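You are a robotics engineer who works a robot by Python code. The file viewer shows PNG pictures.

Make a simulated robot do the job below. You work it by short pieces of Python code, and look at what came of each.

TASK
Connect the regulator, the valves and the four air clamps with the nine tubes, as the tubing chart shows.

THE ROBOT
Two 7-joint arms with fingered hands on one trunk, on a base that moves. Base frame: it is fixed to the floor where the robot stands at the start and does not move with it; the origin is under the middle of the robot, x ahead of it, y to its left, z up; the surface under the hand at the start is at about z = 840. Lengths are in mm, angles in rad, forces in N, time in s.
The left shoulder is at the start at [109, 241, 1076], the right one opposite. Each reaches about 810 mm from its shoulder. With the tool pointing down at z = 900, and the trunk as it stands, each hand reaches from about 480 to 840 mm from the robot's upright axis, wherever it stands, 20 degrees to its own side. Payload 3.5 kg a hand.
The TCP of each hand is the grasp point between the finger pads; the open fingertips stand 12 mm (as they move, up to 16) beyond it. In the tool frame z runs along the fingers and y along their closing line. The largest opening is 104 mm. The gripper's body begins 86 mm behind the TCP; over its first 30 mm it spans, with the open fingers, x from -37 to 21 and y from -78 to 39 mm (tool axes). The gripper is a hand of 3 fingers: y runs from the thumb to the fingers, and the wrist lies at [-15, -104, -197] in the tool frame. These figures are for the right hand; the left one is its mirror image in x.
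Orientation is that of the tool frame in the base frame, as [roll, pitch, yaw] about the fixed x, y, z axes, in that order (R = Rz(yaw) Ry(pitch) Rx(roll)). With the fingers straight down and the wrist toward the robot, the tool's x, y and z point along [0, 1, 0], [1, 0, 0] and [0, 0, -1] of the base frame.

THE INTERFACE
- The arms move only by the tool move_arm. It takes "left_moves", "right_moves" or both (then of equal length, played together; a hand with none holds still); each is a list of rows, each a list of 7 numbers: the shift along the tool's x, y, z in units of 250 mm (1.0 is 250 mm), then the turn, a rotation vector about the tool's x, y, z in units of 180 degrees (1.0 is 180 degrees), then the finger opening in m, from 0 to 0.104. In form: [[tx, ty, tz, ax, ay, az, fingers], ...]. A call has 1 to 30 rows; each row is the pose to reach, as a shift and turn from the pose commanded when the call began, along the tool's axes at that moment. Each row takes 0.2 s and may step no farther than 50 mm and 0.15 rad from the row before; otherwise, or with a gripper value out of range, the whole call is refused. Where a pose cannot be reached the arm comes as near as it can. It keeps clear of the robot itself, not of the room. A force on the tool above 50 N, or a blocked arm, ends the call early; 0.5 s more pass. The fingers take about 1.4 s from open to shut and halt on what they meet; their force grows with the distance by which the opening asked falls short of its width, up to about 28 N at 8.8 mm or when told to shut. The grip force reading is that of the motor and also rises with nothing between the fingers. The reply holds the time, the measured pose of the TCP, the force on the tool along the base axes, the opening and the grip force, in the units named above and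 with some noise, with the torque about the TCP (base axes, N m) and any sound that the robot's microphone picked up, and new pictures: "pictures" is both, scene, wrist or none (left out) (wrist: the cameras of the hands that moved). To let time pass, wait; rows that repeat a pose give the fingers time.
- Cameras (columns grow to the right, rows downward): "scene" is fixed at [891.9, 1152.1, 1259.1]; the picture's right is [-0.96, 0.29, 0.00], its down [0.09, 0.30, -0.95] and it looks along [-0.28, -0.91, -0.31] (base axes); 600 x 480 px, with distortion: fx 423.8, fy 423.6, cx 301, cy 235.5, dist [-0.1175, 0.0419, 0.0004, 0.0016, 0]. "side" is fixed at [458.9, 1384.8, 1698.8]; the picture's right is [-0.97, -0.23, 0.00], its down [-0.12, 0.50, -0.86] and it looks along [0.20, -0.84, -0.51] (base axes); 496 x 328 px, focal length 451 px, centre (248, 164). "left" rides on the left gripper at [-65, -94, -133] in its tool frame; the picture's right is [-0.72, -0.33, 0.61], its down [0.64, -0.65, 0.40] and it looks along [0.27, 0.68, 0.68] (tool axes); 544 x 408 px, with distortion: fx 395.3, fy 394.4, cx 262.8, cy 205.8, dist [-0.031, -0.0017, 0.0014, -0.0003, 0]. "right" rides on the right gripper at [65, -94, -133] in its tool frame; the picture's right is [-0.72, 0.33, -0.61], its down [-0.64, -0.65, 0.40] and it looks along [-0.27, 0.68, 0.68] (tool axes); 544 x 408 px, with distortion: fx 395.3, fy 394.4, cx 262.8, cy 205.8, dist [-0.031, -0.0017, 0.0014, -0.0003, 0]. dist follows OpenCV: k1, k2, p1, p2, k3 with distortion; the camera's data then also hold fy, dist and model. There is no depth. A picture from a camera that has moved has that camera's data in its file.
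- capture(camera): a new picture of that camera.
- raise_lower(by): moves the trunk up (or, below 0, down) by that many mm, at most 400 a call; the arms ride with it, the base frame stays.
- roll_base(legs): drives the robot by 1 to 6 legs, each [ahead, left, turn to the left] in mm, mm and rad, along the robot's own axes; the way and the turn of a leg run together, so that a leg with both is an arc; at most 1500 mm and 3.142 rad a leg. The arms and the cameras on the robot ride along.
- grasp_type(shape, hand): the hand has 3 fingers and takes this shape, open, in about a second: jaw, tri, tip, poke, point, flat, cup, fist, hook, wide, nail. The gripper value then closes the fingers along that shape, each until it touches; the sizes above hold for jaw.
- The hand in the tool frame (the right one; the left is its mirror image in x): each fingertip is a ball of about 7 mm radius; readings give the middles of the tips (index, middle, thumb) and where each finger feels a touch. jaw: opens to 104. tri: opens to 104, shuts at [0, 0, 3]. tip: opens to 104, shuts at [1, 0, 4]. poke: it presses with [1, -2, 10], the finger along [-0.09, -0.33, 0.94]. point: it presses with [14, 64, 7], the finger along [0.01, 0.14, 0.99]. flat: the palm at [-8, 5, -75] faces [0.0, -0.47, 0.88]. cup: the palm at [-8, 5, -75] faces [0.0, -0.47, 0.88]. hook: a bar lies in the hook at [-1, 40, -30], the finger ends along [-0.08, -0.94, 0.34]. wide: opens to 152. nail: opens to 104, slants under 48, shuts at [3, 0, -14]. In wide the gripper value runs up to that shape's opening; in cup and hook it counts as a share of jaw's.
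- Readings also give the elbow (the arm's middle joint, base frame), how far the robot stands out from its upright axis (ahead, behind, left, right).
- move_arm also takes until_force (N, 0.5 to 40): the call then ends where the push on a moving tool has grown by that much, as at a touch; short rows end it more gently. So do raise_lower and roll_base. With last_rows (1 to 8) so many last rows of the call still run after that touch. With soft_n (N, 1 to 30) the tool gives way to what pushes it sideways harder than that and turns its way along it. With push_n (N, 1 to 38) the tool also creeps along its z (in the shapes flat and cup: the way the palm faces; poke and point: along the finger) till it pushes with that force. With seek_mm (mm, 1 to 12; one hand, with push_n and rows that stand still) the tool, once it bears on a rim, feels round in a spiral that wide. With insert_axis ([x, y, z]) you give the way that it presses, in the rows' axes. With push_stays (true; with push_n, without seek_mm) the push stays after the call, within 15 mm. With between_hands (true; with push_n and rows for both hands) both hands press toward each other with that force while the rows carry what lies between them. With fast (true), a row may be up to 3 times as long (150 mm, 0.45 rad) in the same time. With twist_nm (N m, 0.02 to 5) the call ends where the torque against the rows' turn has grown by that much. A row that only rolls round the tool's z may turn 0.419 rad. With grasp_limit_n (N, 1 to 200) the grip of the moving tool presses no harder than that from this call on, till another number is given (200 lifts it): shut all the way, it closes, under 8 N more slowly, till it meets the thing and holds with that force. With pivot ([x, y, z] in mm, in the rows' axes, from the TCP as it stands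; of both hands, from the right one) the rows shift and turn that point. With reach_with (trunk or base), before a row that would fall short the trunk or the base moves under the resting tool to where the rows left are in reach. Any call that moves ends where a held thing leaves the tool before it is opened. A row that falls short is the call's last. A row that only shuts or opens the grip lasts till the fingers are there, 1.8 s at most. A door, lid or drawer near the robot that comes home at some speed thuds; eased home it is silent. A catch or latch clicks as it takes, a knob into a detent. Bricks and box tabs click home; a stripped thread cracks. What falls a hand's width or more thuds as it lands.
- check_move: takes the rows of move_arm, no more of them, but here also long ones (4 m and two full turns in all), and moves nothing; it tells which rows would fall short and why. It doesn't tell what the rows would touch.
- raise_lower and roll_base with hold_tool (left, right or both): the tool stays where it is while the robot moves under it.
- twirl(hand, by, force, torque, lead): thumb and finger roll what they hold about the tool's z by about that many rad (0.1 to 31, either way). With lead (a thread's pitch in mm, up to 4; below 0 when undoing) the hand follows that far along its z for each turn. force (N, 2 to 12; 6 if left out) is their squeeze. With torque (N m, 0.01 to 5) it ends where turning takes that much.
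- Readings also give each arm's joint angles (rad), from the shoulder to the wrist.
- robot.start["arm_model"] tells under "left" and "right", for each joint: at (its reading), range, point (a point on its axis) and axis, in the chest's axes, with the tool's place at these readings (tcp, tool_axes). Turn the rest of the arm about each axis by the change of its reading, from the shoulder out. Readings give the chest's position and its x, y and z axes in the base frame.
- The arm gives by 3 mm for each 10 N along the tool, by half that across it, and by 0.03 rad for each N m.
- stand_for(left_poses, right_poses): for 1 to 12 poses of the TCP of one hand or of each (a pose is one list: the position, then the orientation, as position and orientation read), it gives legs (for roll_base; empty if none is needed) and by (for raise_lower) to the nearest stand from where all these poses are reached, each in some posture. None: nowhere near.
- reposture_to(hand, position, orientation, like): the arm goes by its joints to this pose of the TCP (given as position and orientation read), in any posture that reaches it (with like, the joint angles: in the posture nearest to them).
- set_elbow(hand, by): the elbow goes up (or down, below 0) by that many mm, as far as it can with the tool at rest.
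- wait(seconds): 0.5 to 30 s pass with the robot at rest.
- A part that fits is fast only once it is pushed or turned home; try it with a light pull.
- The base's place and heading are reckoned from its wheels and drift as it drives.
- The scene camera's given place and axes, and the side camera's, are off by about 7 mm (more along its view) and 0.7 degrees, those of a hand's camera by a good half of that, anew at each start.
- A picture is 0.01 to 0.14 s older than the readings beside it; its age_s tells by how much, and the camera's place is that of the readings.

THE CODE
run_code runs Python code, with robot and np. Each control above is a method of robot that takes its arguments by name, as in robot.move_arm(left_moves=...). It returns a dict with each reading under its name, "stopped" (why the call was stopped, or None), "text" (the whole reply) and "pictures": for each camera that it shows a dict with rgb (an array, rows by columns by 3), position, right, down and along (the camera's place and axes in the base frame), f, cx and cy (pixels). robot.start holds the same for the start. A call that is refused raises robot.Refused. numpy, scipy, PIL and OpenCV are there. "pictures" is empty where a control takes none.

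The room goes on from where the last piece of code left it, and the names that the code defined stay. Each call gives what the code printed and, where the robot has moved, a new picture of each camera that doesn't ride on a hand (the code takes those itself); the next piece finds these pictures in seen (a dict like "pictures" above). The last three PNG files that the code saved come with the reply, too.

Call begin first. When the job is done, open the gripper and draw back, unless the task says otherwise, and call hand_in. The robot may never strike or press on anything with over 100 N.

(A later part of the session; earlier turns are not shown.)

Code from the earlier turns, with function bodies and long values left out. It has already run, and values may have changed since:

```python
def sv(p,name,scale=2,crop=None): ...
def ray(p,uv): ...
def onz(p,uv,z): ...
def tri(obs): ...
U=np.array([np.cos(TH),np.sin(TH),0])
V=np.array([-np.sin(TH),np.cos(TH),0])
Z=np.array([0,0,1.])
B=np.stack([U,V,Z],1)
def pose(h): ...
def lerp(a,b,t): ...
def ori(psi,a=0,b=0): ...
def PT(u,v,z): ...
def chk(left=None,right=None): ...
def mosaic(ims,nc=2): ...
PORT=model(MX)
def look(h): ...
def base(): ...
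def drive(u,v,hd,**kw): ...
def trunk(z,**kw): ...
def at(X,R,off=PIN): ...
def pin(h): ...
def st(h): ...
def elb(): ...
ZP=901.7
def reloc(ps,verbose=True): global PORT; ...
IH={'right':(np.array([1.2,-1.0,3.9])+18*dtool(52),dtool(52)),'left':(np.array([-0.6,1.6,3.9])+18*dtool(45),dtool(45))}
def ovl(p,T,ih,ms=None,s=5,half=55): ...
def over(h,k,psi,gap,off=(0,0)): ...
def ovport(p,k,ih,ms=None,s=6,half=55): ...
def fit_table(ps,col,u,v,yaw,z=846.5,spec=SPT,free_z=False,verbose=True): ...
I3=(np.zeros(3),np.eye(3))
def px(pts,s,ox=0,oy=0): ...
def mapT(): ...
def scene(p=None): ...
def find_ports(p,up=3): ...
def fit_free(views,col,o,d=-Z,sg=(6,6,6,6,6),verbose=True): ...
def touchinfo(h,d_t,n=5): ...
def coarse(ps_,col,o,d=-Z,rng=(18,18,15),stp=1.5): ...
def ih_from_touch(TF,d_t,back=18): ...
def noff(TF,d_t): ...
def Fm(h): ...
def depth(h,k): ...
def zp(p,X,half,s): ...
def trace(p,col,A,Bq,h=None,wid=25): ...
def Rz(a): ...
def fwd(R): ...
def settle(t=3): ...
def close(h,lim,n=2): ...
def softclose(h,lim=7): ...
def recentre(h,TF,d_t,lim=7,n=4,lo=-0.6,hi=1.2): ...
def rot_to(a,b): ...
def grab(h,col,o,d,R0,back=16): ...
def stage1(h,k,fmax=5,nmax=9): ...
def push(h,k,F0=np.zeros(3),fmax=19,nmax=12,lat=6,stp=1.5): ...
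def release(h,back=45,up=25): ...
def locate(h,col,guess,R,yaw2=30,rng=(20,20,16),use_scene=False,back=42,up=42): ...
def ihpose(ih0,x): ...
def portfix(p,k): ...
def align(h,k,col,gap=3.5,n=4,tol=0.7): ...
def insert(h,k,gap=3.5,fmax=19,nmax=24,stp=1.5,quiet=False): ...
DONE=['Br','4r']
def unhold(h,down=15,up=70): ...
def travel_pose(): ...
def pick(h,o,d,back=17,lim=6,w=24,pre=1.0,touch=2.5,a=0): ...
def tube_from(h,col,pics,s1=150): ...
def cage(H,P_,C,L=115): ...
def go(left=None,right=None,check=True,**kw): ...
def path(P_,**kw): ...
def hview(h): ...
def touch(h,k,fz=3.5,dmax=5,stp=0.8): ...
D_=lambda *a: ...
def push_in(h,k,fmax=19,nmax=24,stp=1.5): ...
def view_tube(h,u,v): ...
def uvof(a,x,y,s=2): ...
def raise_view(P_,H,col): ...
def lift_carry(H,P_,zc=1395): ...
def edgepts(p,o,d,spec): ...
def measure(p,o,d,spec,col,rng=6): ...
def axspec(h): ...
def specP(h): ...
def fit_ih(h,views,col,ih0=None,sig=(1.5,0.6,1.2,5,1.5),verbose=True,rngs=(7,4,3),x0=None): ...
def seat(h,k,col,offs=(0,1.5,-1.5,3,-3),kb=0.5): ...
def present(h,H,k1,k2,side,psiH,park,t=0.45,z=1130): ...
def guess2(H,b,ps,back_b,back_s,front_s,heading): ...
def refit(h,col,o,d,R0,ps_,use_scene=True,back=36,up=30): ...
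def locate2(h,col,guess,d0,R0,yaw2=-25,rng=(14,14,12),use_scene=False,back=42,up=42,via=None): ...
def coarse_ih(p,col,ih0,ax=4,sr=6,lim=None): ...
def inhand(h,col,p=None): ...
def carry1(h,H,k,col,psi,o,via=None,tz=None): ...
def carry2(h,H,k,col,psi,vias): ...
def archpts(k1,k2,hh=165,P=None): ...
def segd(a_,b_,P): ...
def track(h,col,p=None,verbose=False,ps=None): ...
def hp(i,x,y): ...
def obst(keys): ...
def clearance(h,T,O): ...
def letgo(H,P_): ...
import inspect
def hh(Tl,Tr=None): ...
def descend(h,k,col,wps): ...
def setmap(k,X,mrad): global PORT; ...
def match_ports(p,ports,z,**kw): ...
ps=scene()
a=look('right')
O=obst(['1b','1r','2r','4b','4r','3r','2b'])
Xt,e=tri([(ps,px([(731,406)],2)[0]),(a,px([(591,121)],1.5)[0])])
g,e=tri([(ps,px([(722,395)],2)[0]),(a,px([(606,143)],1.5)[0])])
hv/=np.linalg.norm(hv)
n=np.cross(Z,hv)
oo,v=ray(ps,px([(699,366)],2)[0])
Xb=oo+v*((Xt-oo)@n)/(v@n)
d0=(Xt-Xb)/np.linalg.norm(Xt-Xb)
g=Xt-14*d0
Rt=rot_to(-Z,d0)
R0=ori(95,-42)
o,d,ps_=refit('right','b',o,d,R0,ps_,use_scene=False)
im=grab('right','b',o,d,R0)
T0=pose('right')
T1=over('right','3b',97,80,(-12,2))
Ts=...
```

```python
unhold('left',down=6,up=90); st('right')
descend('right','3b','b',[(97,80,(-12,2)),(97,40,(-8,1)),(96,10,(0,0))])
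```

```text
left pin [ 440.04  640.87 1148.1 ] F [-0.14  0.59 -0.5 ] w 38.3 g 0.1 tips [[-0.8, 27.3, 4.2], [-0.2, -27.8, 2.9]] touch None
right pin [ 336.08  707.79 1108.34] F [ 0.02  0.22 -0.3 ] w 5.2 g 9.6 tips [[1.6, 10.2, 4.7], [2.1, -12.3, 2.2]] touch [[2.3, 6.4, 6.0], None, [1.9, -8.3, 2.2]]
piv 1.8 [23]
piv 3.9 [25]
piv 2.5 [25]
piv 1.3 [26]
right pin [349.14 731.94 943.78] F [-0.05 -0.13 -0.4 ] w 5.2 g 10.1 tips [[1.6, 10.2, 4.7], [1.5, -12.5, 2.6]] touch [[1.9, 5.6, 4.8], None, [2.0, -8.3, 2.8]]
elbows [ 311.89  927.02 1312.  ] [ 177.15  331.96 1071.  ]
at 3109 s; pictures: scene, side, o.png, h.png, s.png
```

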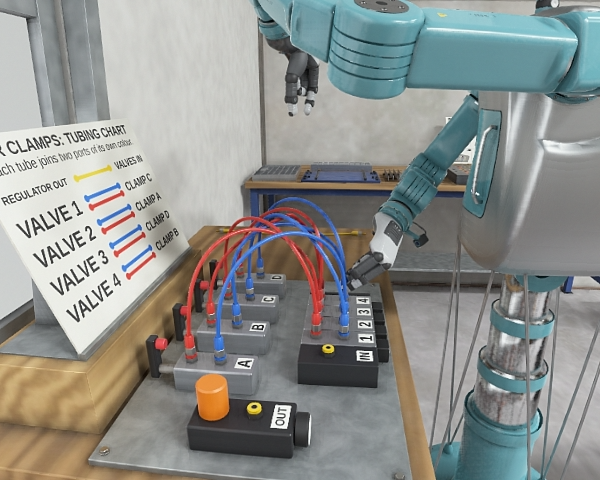

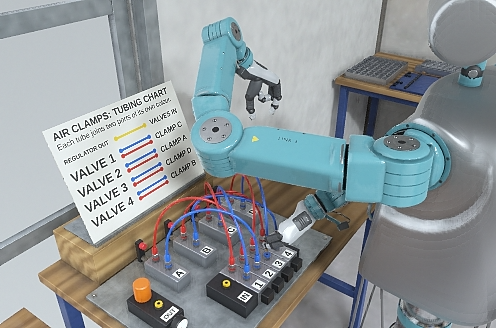

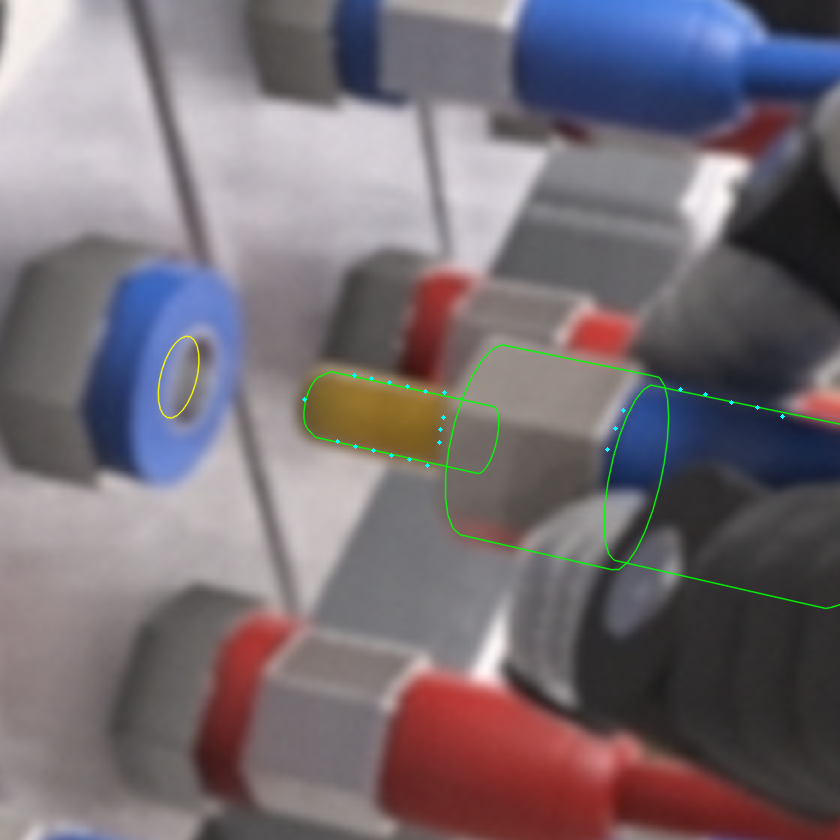

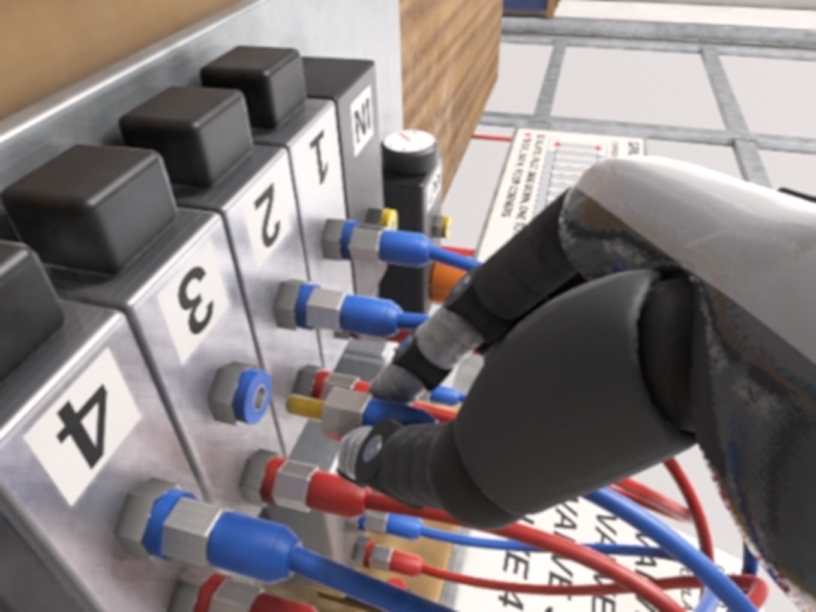

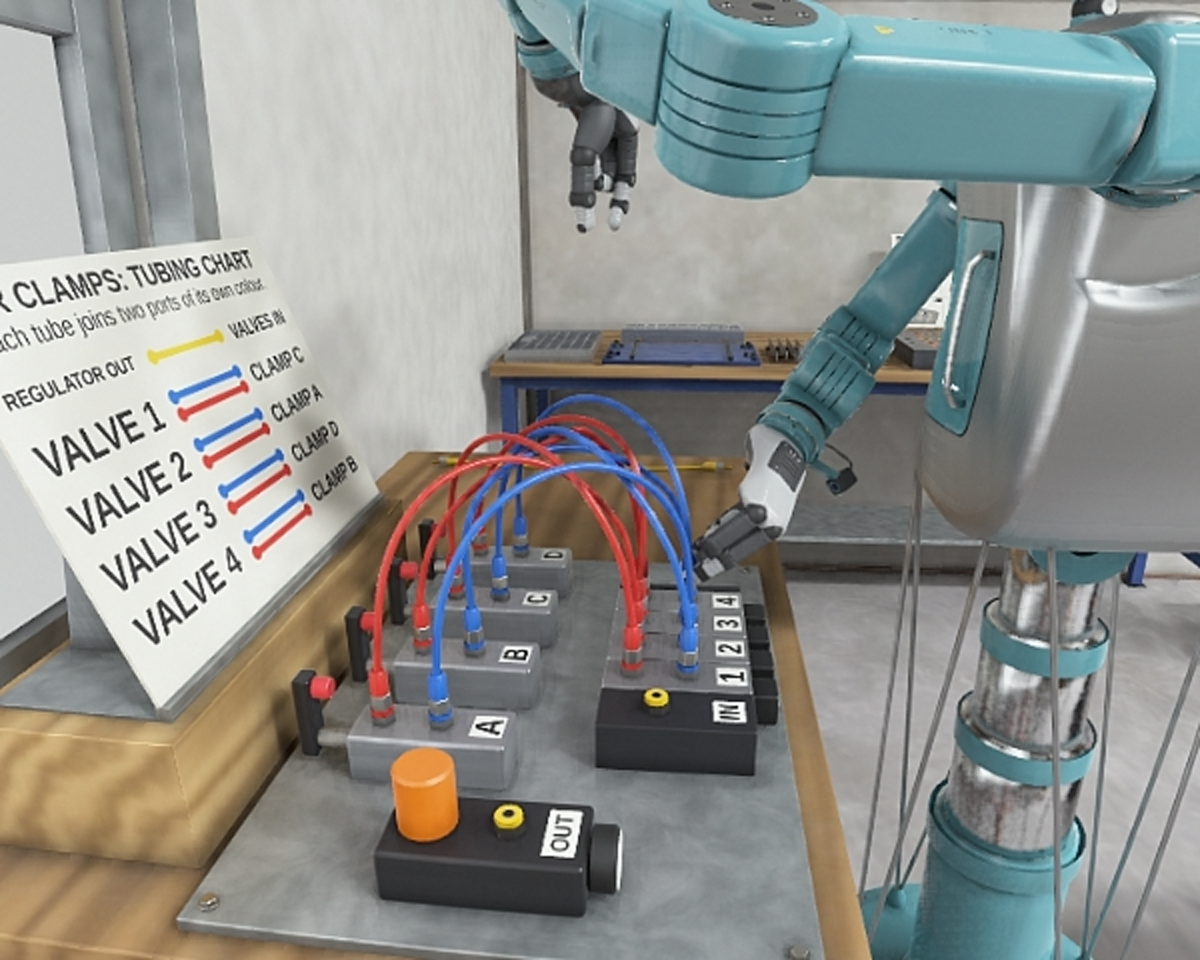

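```python
p=look('right'); obs=[]
for q in [a,p]+ps_:
    m=match_ports(q,{'3b':PORT['3b']},ZP,tol=10)
    if '3b' in m: obs.append((q,m['3b'])); print(B.T@(onz(q,m['3b'],ZP)-PORT['3b']), B.T@ray(q,m['3b'])[1])
if len(obs)>1:
    X,e=tri(obs); print(B.T@(X-PORT['3b']),e)
sv(np.hstack([ovport(q,'3b',IH['right'],None,6,30) for q in [a,p]]),'o.png',1)
```

```text
[ 0.41  0.38 -0.02] [ 0.34  0.76 -0.55]
[ 1.98  1.76 -0.02] [ 0.68  0.59 -0.42]
[ 0.08 -0.13  0.83] [0.3968627788293062, 0.3968627788295048]
at 3109 s; pictures: scene, side, o.png
```

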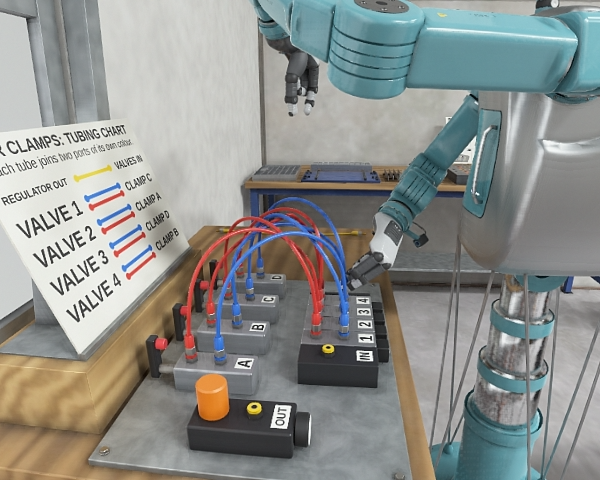

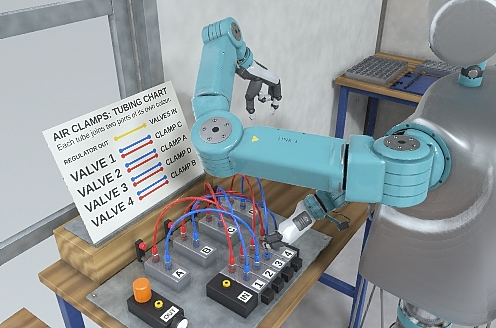

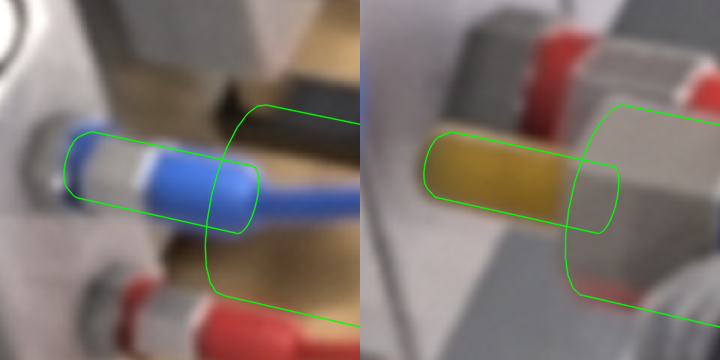

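```python
setmap('3b',PORT['3b']+D_(0.6,0.4,0),55)
go(right=over('right','3b',96,9),step=4,astep=0.04)
why=seat('right','3b','b'); st('right')
```

```text
align err [-0.28 -0.68 -4.05] dl [0.07 0.39 0.63] ['3b'] axis [0. 0.] piv 0.9 [26]
 align err [1.86 0.39 1.13] dl [0. 0. 0.] [] axis [-0.01 -0.01] piv 2.0 [23]
 align err [-1.55 -1.2  -0.52] dl [0. 0. 0.] [] axis [0. 0.] piv 0.9 [26]
 align err [ 0.15  0.57 -0.2 ] dl [0. 0. 0.] [] axis [0.01 0.01] piv 0.6 [26]
 tip y -1.4 toward camera 0.7 hv [0.76 0.65]
>> heard: snap
c2.5 d-1.1 F(0.1,-0.0,-0.2) | c4.0 d-0.0 F(-0.3,0.0,0.0) | c5.5 d1.3 F(0.7,0.2,0.8) | c7.0 d2.5 F(0.2,0.3,2.4) | c8.5 d3.5 F(0.4,0.1,3.2) | c10.0 d5.6 F(0.2,0.1,3.0) | c11.5 d6.4 F(-0.0,-0.4,4.1) | c13.0 d6.7 F(0.1,-0.1,4.8) | c14.5 d9.5 F(-0.1,0.1,5.8) | c16.0 d8.9 F(0.0,-0.2,7.8) | c17.5 d9.7 F(0.2,-1.4,11.0) | c19.0 d9.9 F(0.1,-1.4,11.8) | c20.5 d9.9 F(0.1,-1.0,12.7) | c22.0 d14.2 F(-0.5,-0.1,9.1) | c23.5 d15.5 F(0.3,-0.2,10.6)
-> snap end [-1.63 -0.36] lat [ 0.16 -1.53]
right pin [347.14 731.94 916.45] F [-0.43 -1.58 10.9 ] w 4.8 g 9.9 tips [[1.3, 10.8, 4.1], [-0.6, -12.2, 3.2]] touch [[1.4, 6.1, 4.4], None, [0.1, -7.6, 3.1]]
at 3130 s; pictures: scene, side, o.png
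```

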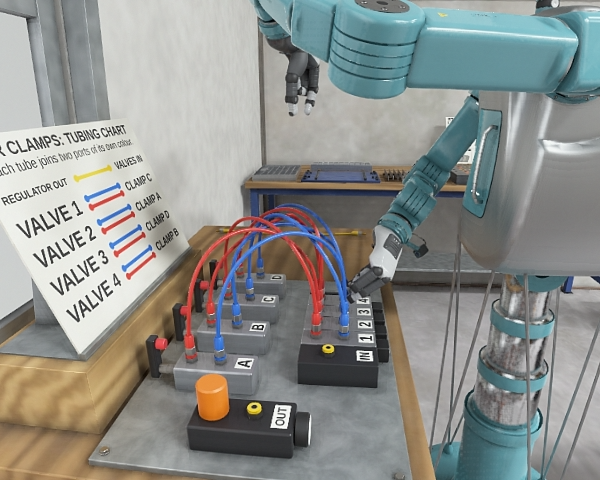

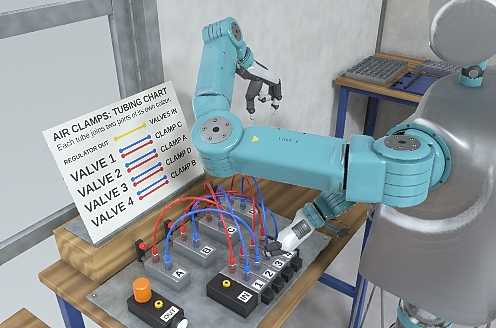

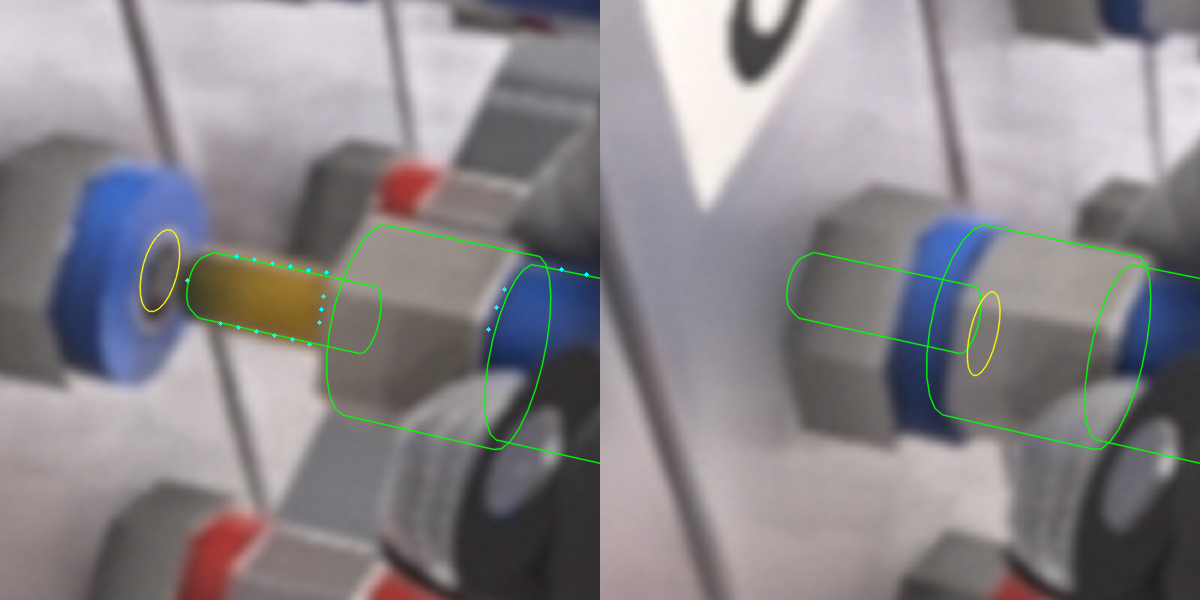

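```python
release('right',35,35); DONE.append('3b'); st('right')
a=look('right')
u0,v0,hd=base(); drive(u0-90,v0,hd)
X=pin('right'); print(X)
go(right=at(PT(X[0]+20,X[1]-60,1020),ori(90,-35)),step=12,until_force=3)
go(right=at(PT(X[0]+50,X[1]-200,1120),ori(80,-10)),step=15,until_force=3)
travel_pose(); st('left'); st('right')
sv(a,'h.png',1.5); sv(scene(),'s.png',2)
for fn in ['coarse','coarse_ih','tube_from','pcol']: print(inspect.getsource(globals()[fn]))
```

```text
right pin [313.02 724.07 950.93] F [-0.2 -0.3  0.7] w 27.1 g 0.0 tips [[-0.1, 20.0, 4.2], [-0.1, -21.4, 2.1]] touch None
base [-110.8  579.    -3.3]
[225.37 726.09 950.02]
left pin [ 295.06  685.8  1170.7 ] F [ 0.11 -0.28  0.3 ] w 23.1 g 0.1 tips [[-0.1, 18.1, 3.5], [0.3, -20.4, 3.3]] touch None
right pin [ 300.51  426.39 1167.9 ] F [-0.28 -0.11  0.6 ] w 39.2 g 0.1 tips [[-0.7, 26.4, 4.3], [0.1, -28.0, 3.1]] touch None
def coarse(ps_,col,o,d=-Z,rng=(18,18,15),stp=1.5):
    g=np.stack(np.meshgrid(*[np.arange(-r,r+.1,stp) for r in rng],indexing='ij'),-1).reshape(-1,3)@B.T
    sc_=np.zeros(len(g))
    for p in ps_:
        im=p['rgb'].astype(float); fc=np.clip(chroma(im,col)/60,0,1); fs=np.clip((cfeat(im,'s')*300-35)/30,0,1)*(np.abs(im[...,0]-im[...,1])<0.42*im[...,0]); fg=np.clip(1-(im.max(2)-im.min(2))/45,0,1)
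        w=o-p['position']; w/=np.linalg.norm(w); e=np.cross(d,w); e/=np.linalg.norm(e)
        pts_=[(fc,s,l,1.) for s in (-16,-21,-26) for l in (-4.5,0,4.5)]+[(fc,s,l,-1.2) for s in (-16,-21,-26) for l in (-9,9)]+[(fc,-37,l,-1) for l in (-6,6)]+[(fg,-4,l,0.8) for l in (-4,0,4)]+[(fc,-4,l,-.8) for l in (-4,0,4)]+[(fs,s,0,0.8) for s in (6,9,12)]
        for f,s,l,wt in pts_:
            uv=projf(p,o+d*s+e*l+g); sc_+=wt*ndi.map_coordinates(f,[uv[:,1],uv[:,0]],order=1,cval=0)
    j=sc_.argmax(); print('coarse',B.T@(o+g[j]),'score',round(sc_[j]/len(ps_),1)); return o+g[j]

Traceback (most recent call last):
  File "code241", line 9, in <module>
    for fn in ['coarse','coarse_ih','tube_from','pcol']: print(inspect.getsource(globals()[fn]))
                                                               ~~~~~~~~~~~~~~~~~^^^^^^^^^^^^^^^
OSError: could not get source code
at 3150 s; pictures: scene, side, h.png, s.png
```

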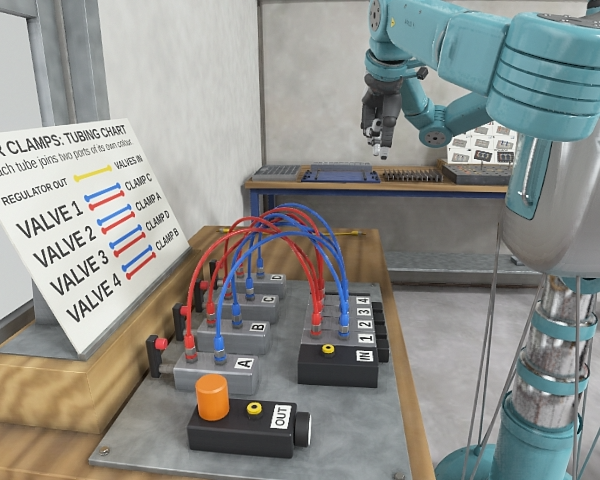

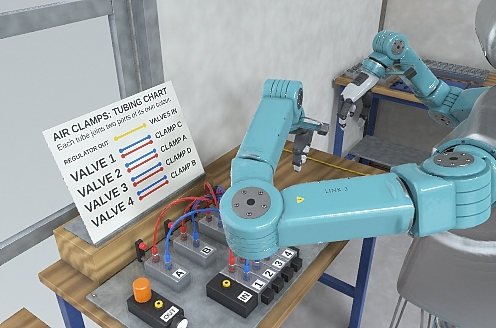

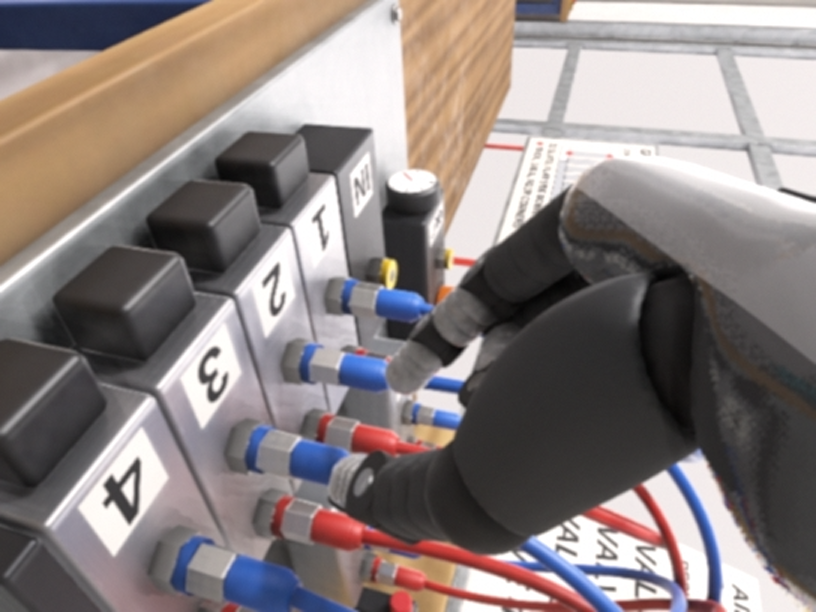

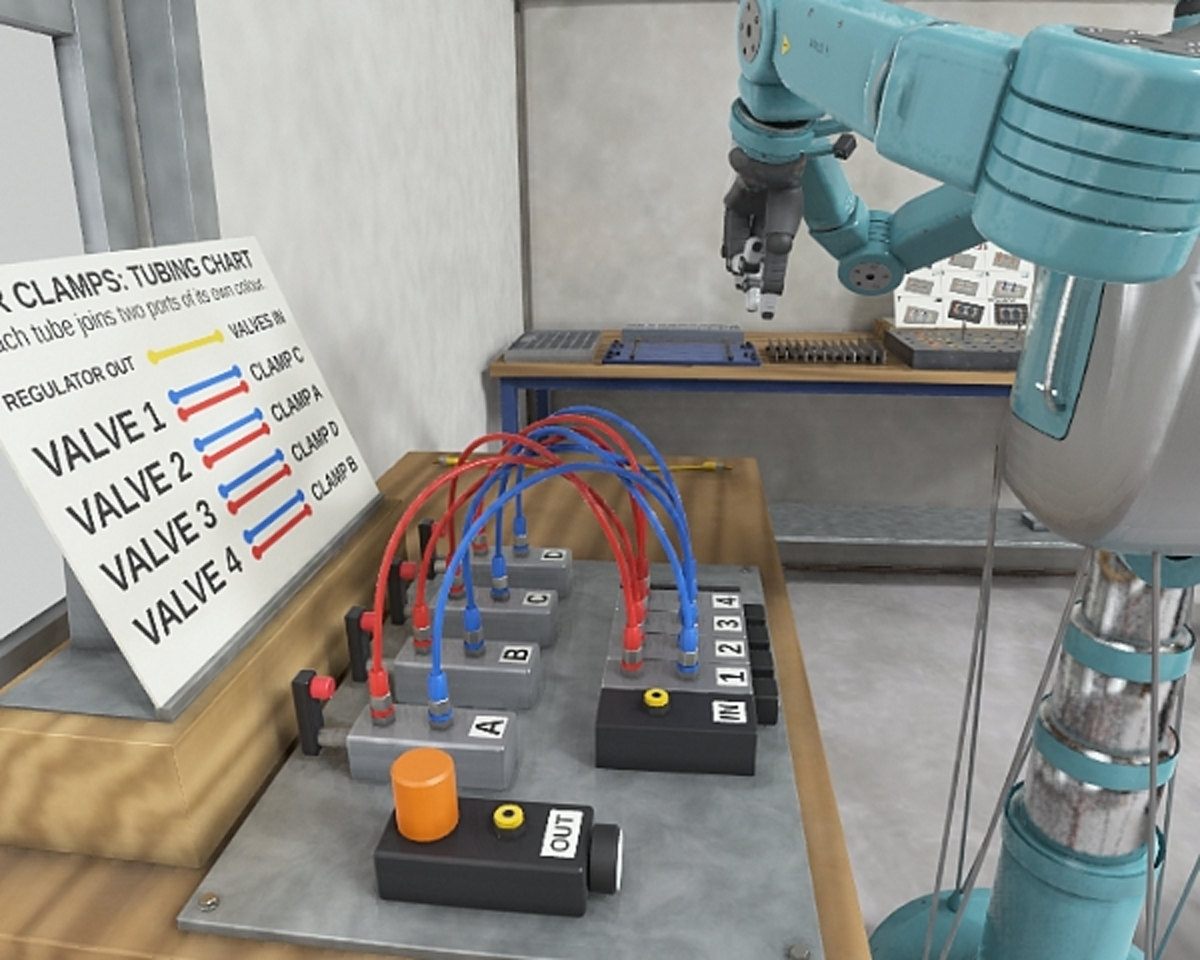

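```python
drive(-20,140,1); trunk(1262)
a=view_tube('left',333,131); sv(a,'h.png',2)
```

```text
base [-15.1 155.    1.5]
at 3169 s; pictures: scene, side, h.png
```

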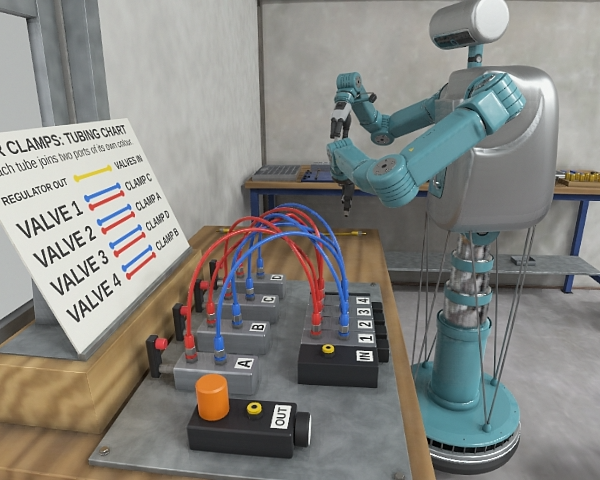

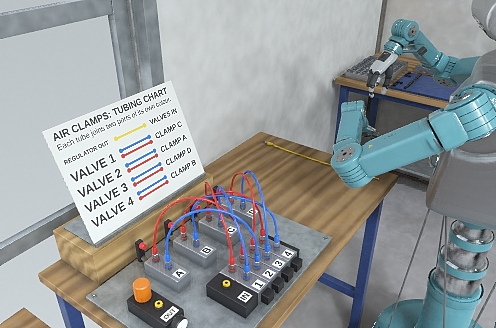

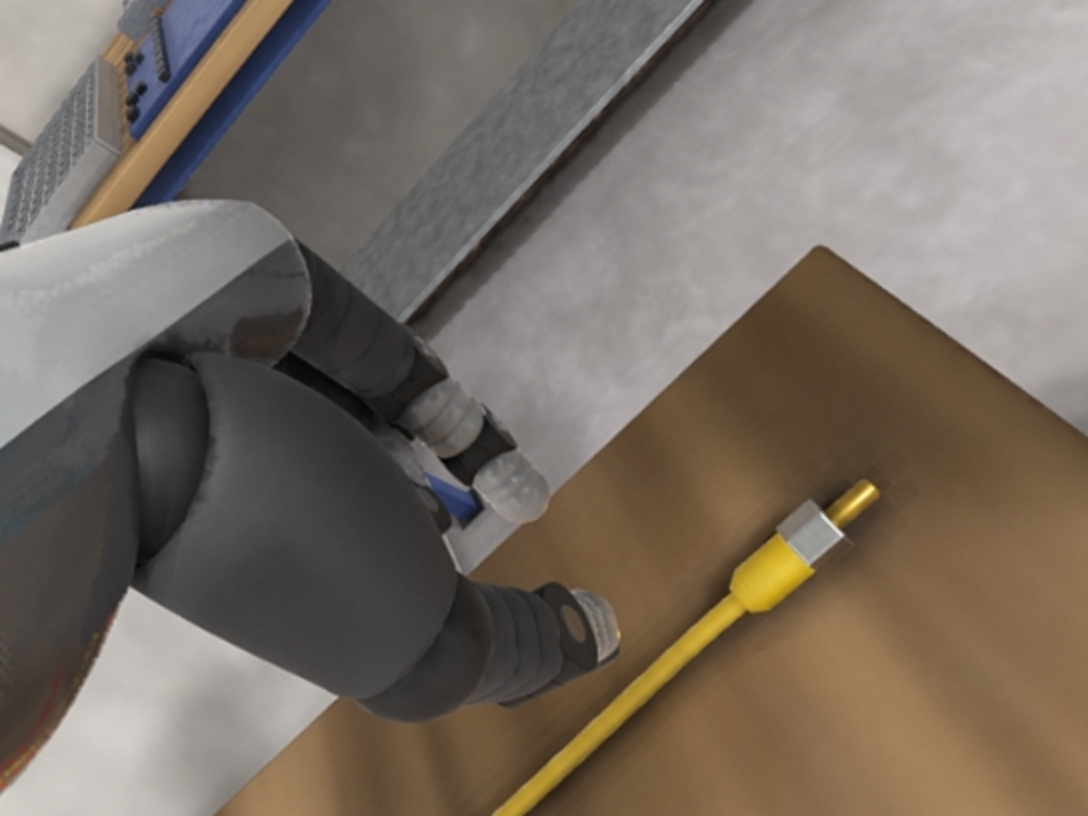

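```python
q=uvof(a,830,520); print(q)
(o,d),x,ms=fit_table([a],'y',q[0],q[1],180)
im=ovl(a,I3,(o,d),ms[0],4,55)
ok=pick('left',o,d); print(ok)
sv(im,'h.png',1)
if ok: C=raise_view('left','right','y')
```

```text
[330.24 137.18 846.5 ]
plug u,v,yaw,z,el,bias [330.13 137.57 184.38 846.5   -0.     0.41   0.16] pts [29] rms 0.09
left off by 3.2 0.005
left pin [346.92 137.73 848.  ] F [-0.34  0.83  2.6 ] w 23.1 g 0.0 tips [[-0.1, 18.1, 3.5], [0.3, -20.4, 3.3]] touch [None, None, [-3.5, -23.3, 12.1]]
left pin [346.96 137.62 847.7 ] F [0.95 0.07 2.2 ] w 12.6 g 6.3 tips [[-1.6, 12.0, 3.5], [-0.3, -12.0, 2.2]] touch [[-2.0, 8.7, 5.6], None, [-0.3, -6.6, 4.5]]
left pin [347.6  137.13 862.5 ] F [0.63 1.34 0.  ] w 12.6 g 5.6 tips [[-1.6, 12.0, 3.5], [-0.3, -12.0, 2.2]] touch [[-1.4, 7.2, 4.1], None, [-1.0, -6.7, 3.9]]
True
left off by 3.0 0.0
left pin [363.4  136.86 972.9 ] F [-0.32 -0.78 -0.7 ] w 12.9 g 6.1 tips [[-1.1, 12.0, 2.5], [-0.3, -12.0, 2.2]] touch [[-2.4, 7.4, 3.7], None, [-0.8, -7.5, 3.5]]
tube [-0.43, -0.0008, 0.105, 0.0] score 0.68
elbows [ 267.66  489.49 1094.9 ] [ 314.17 -137.87 1139.6 ]
at 3193 s; pictures: scene, side, h.png, o.png
```

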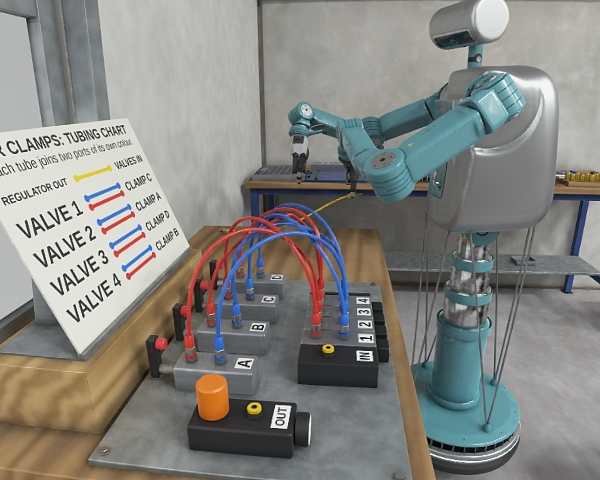

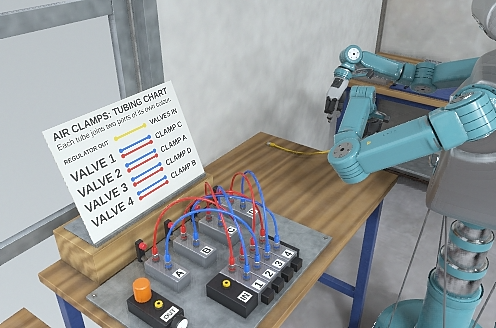

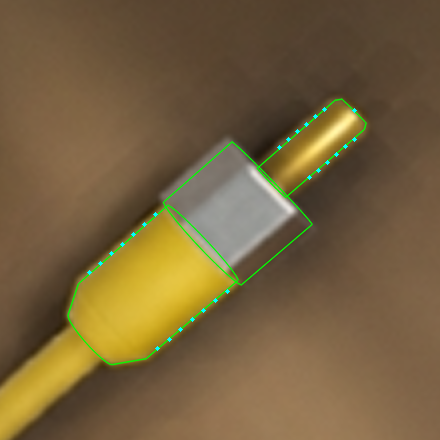

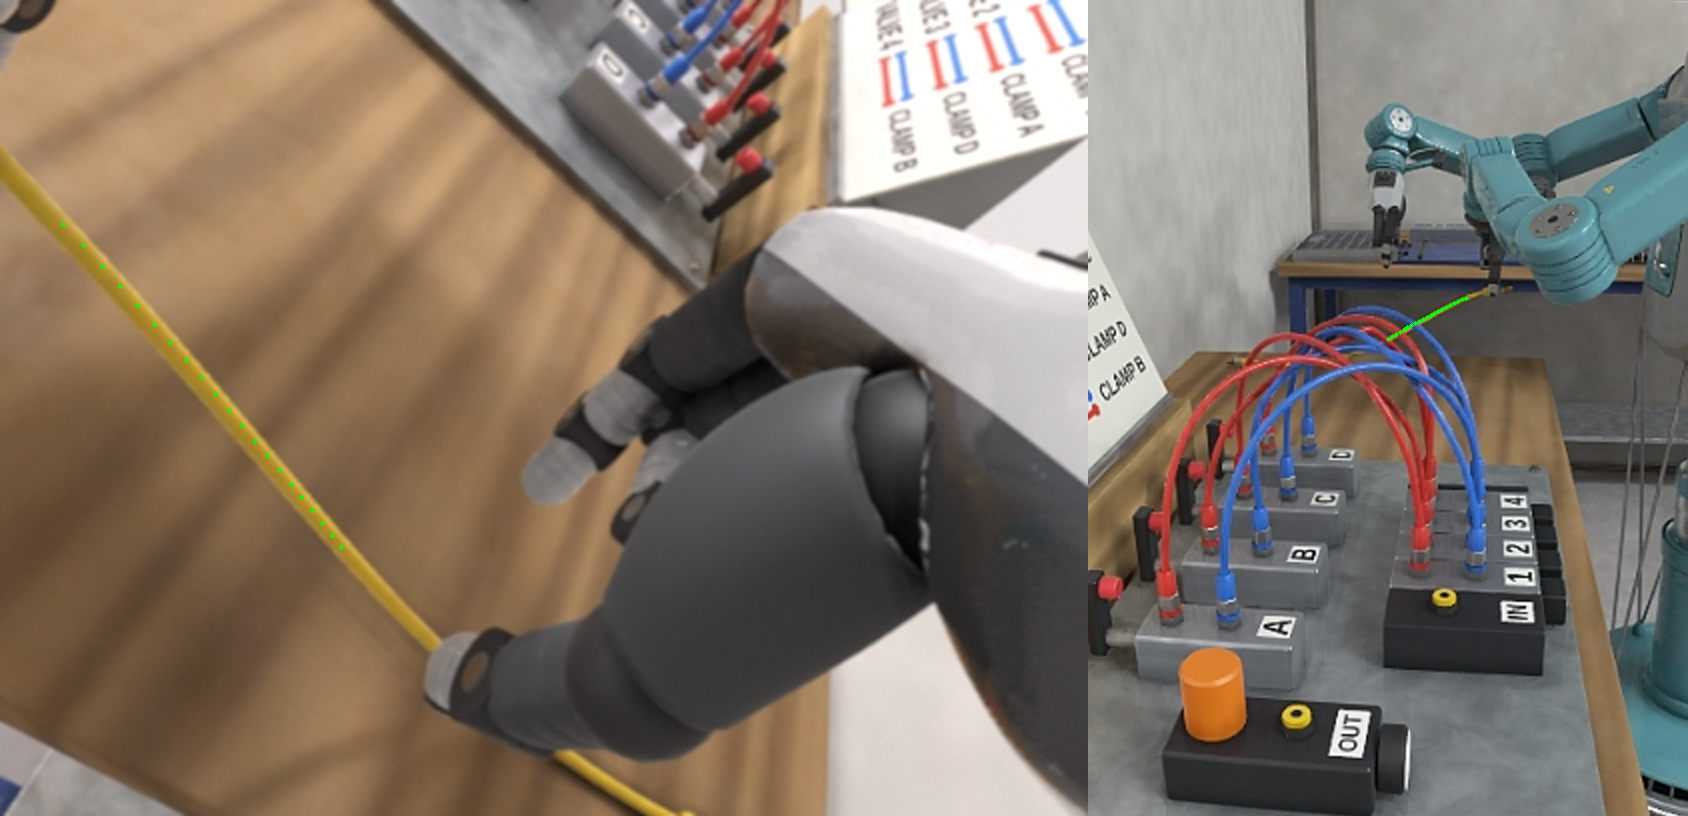

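```python
im=cage('right','left',C,L=125); st('left'); sv(im,'o.png',1)
```

```text
right pin [486.13 148.25 897.8 ] F [0.64 0.81 0.  ] w 0.0 g 6.8 tips [[2.4, 5.3, 3.6], [0.0, -4.3, 3.3]] touch None
left pin [363.55 137.03 972.7 ] F [-0.46 -0.19  0.3 ] w 10.2 g 6.0 tips [[-0.6, 10.2, 3.7], [0.5, -12.7, 2.9]] touch [[-2.8, 7.3, 5.3], None, [-1.0, -7.5, 4.4]]
at 3200 s; pictures: scene, side, o.png
```

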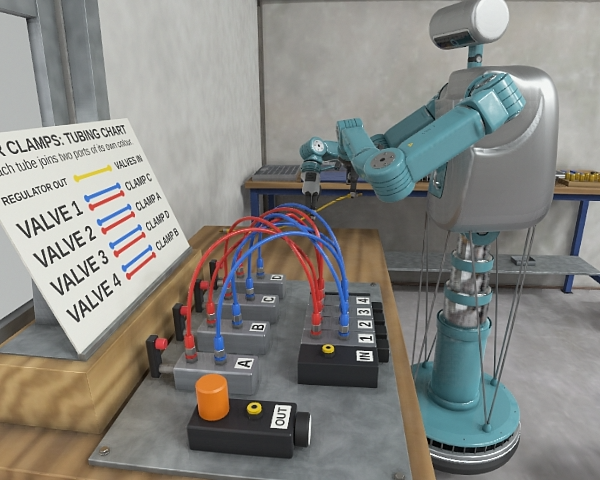

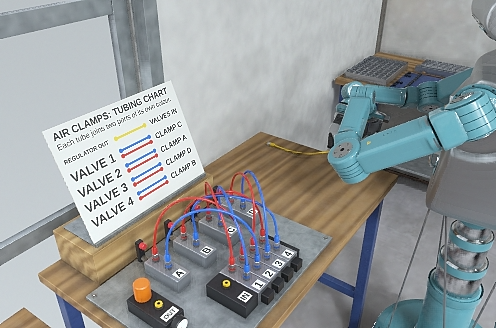

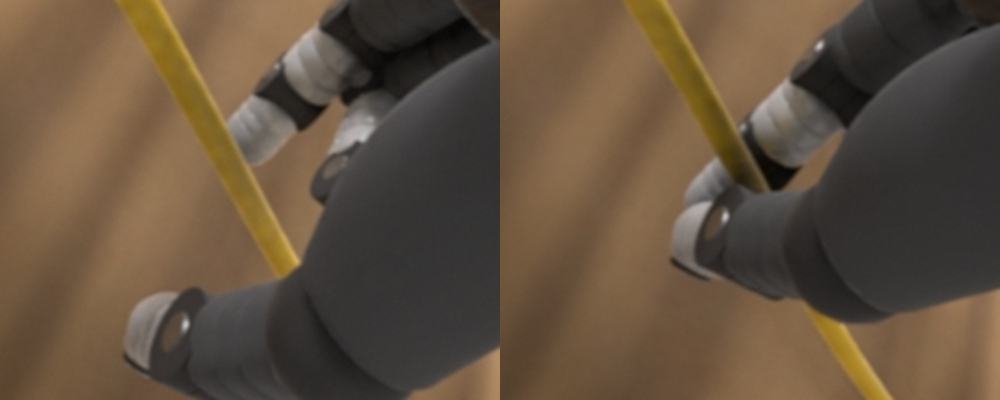

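```python
letgo('right','left'); lift_carry('right','left',zc=1400)
ps=scene(); b=look('right')
sv(ps,'s.png',2); sv(mosaic([look('left'),b]),'h.png',1.5); elb()
```

```text
right pin [ 453.35  136.05 1400.8 ] F [ 0.05  0.67 -0.1 ] w 0.0 g 7.0 tips [[2.0, 5.2, 3.6], [-0.9, -3.9, 3.2]] touch None
left pin [ 365.96  313.41 1209.3 ] F [ 0.27 -0.65  0.1 ] w 34.1 g 0.1 tips [[0.1, 25.5, 3.7], [0.0, -25.4, 2.4]] touch None
elbows [ 226.89  602.27 1242.3 ] [ 312.43  -98.65 1434.5 ]
at 3242 s; pictures: scene, side, s.png, h.png
```

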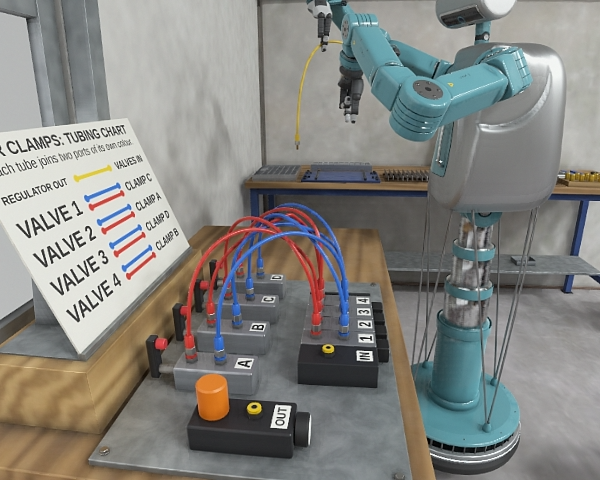

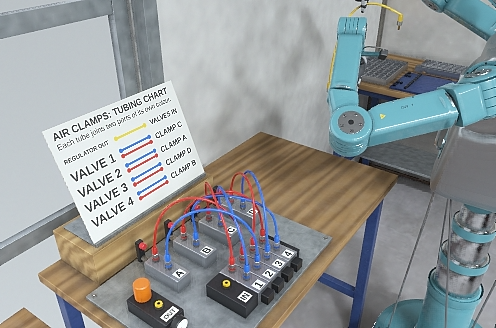

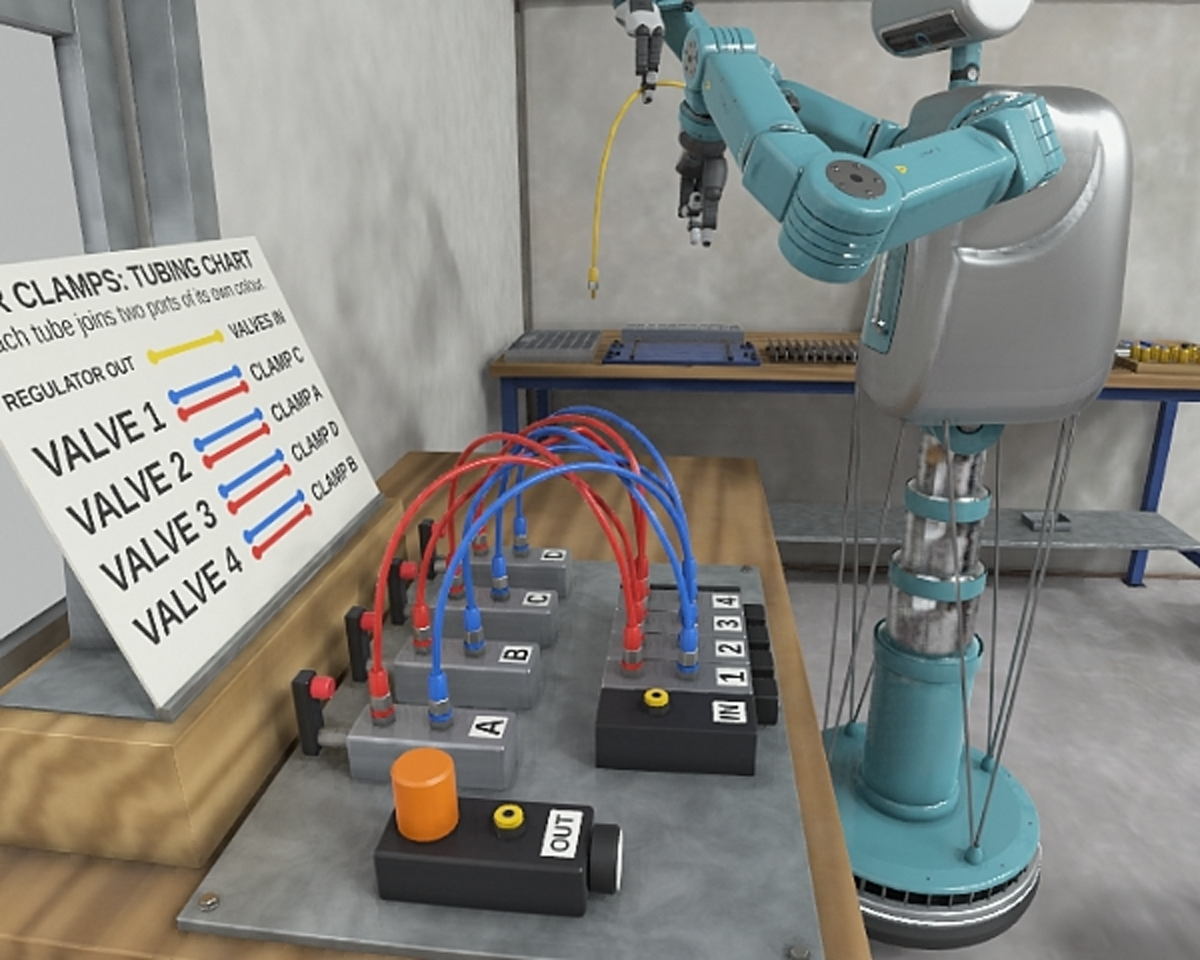

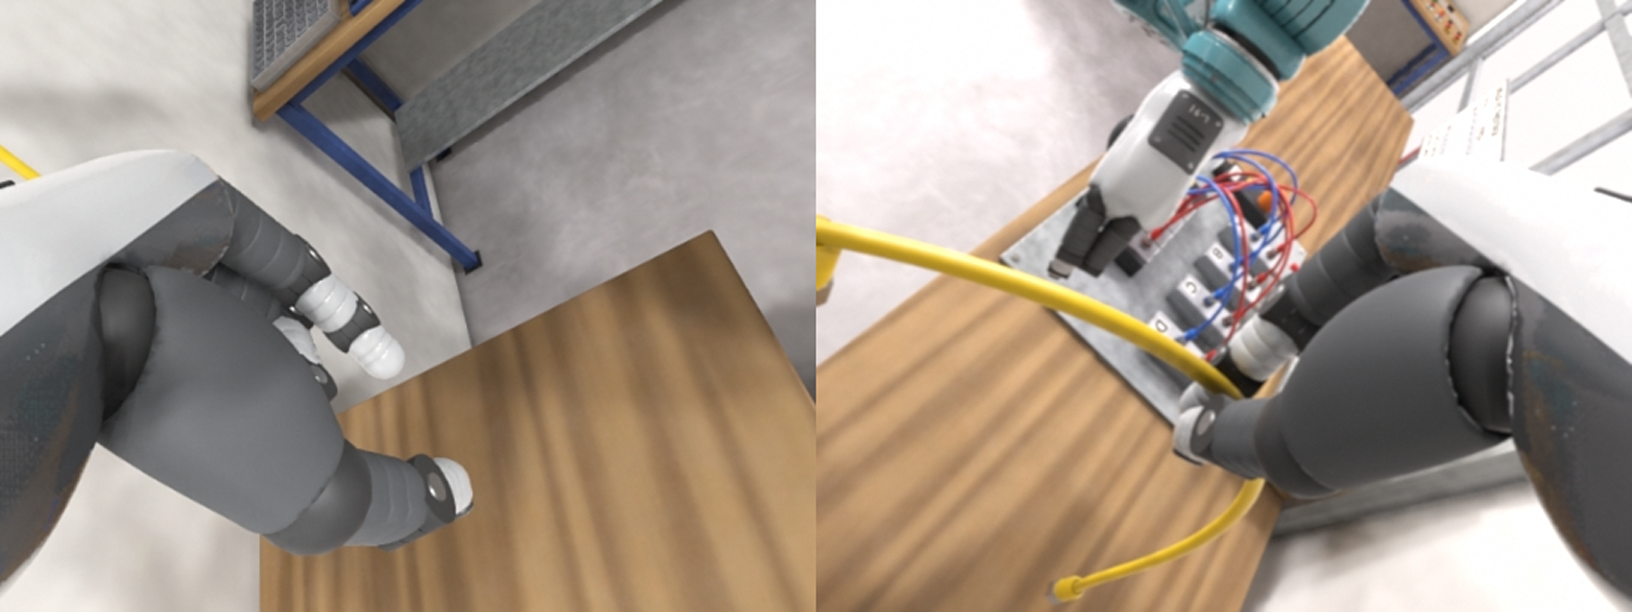

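```python
X,e=tri([(b,px([(1053,596)],1.5,816)[0]),(ps,px([(593,297)],2)[0])]); print(B.T@X,e, B.T@X-pin('right'))
print('scene cam',B.T@ps['position'])
if X[2]>1105:
    drive(-55,960,4)
    a=look('left'); b=look('right'); reloc([a,b]); sv(mosaic([a,b]),'h.png',1.5)
    print({k:(B.T@PORT[k]).round(0).tolist() for k in ('IN','OUT','Ab')},pin('left'),pin('right'))
```

```text
[ 533.72  165.01 1116.93] [4.196382164784064, 4.196382164784] [  80.05   28.94 -283.67]
scene cam [ 313.86 1423.29 1259.79]
base [-54.9 936.6   5. ]
map shift [-25.09  36.76] mrad 55.8
  left {'IN': [0.3, -0.3], 'OUT': [-0.9, 0.2]}
  right {'OUT': [0.9, 0.3]}
{'IN': [363.0, 876.0, 902.0], 'OUT': [439.0, 1021.0, 902.0], 'Ab': [519.0, 921.0, 902.0]} [ 315.26 1118.28 1208.7 ] [ 413.92  946.55 1402.9 ]
at 3259 s; pictures: scene, side, h.png
```

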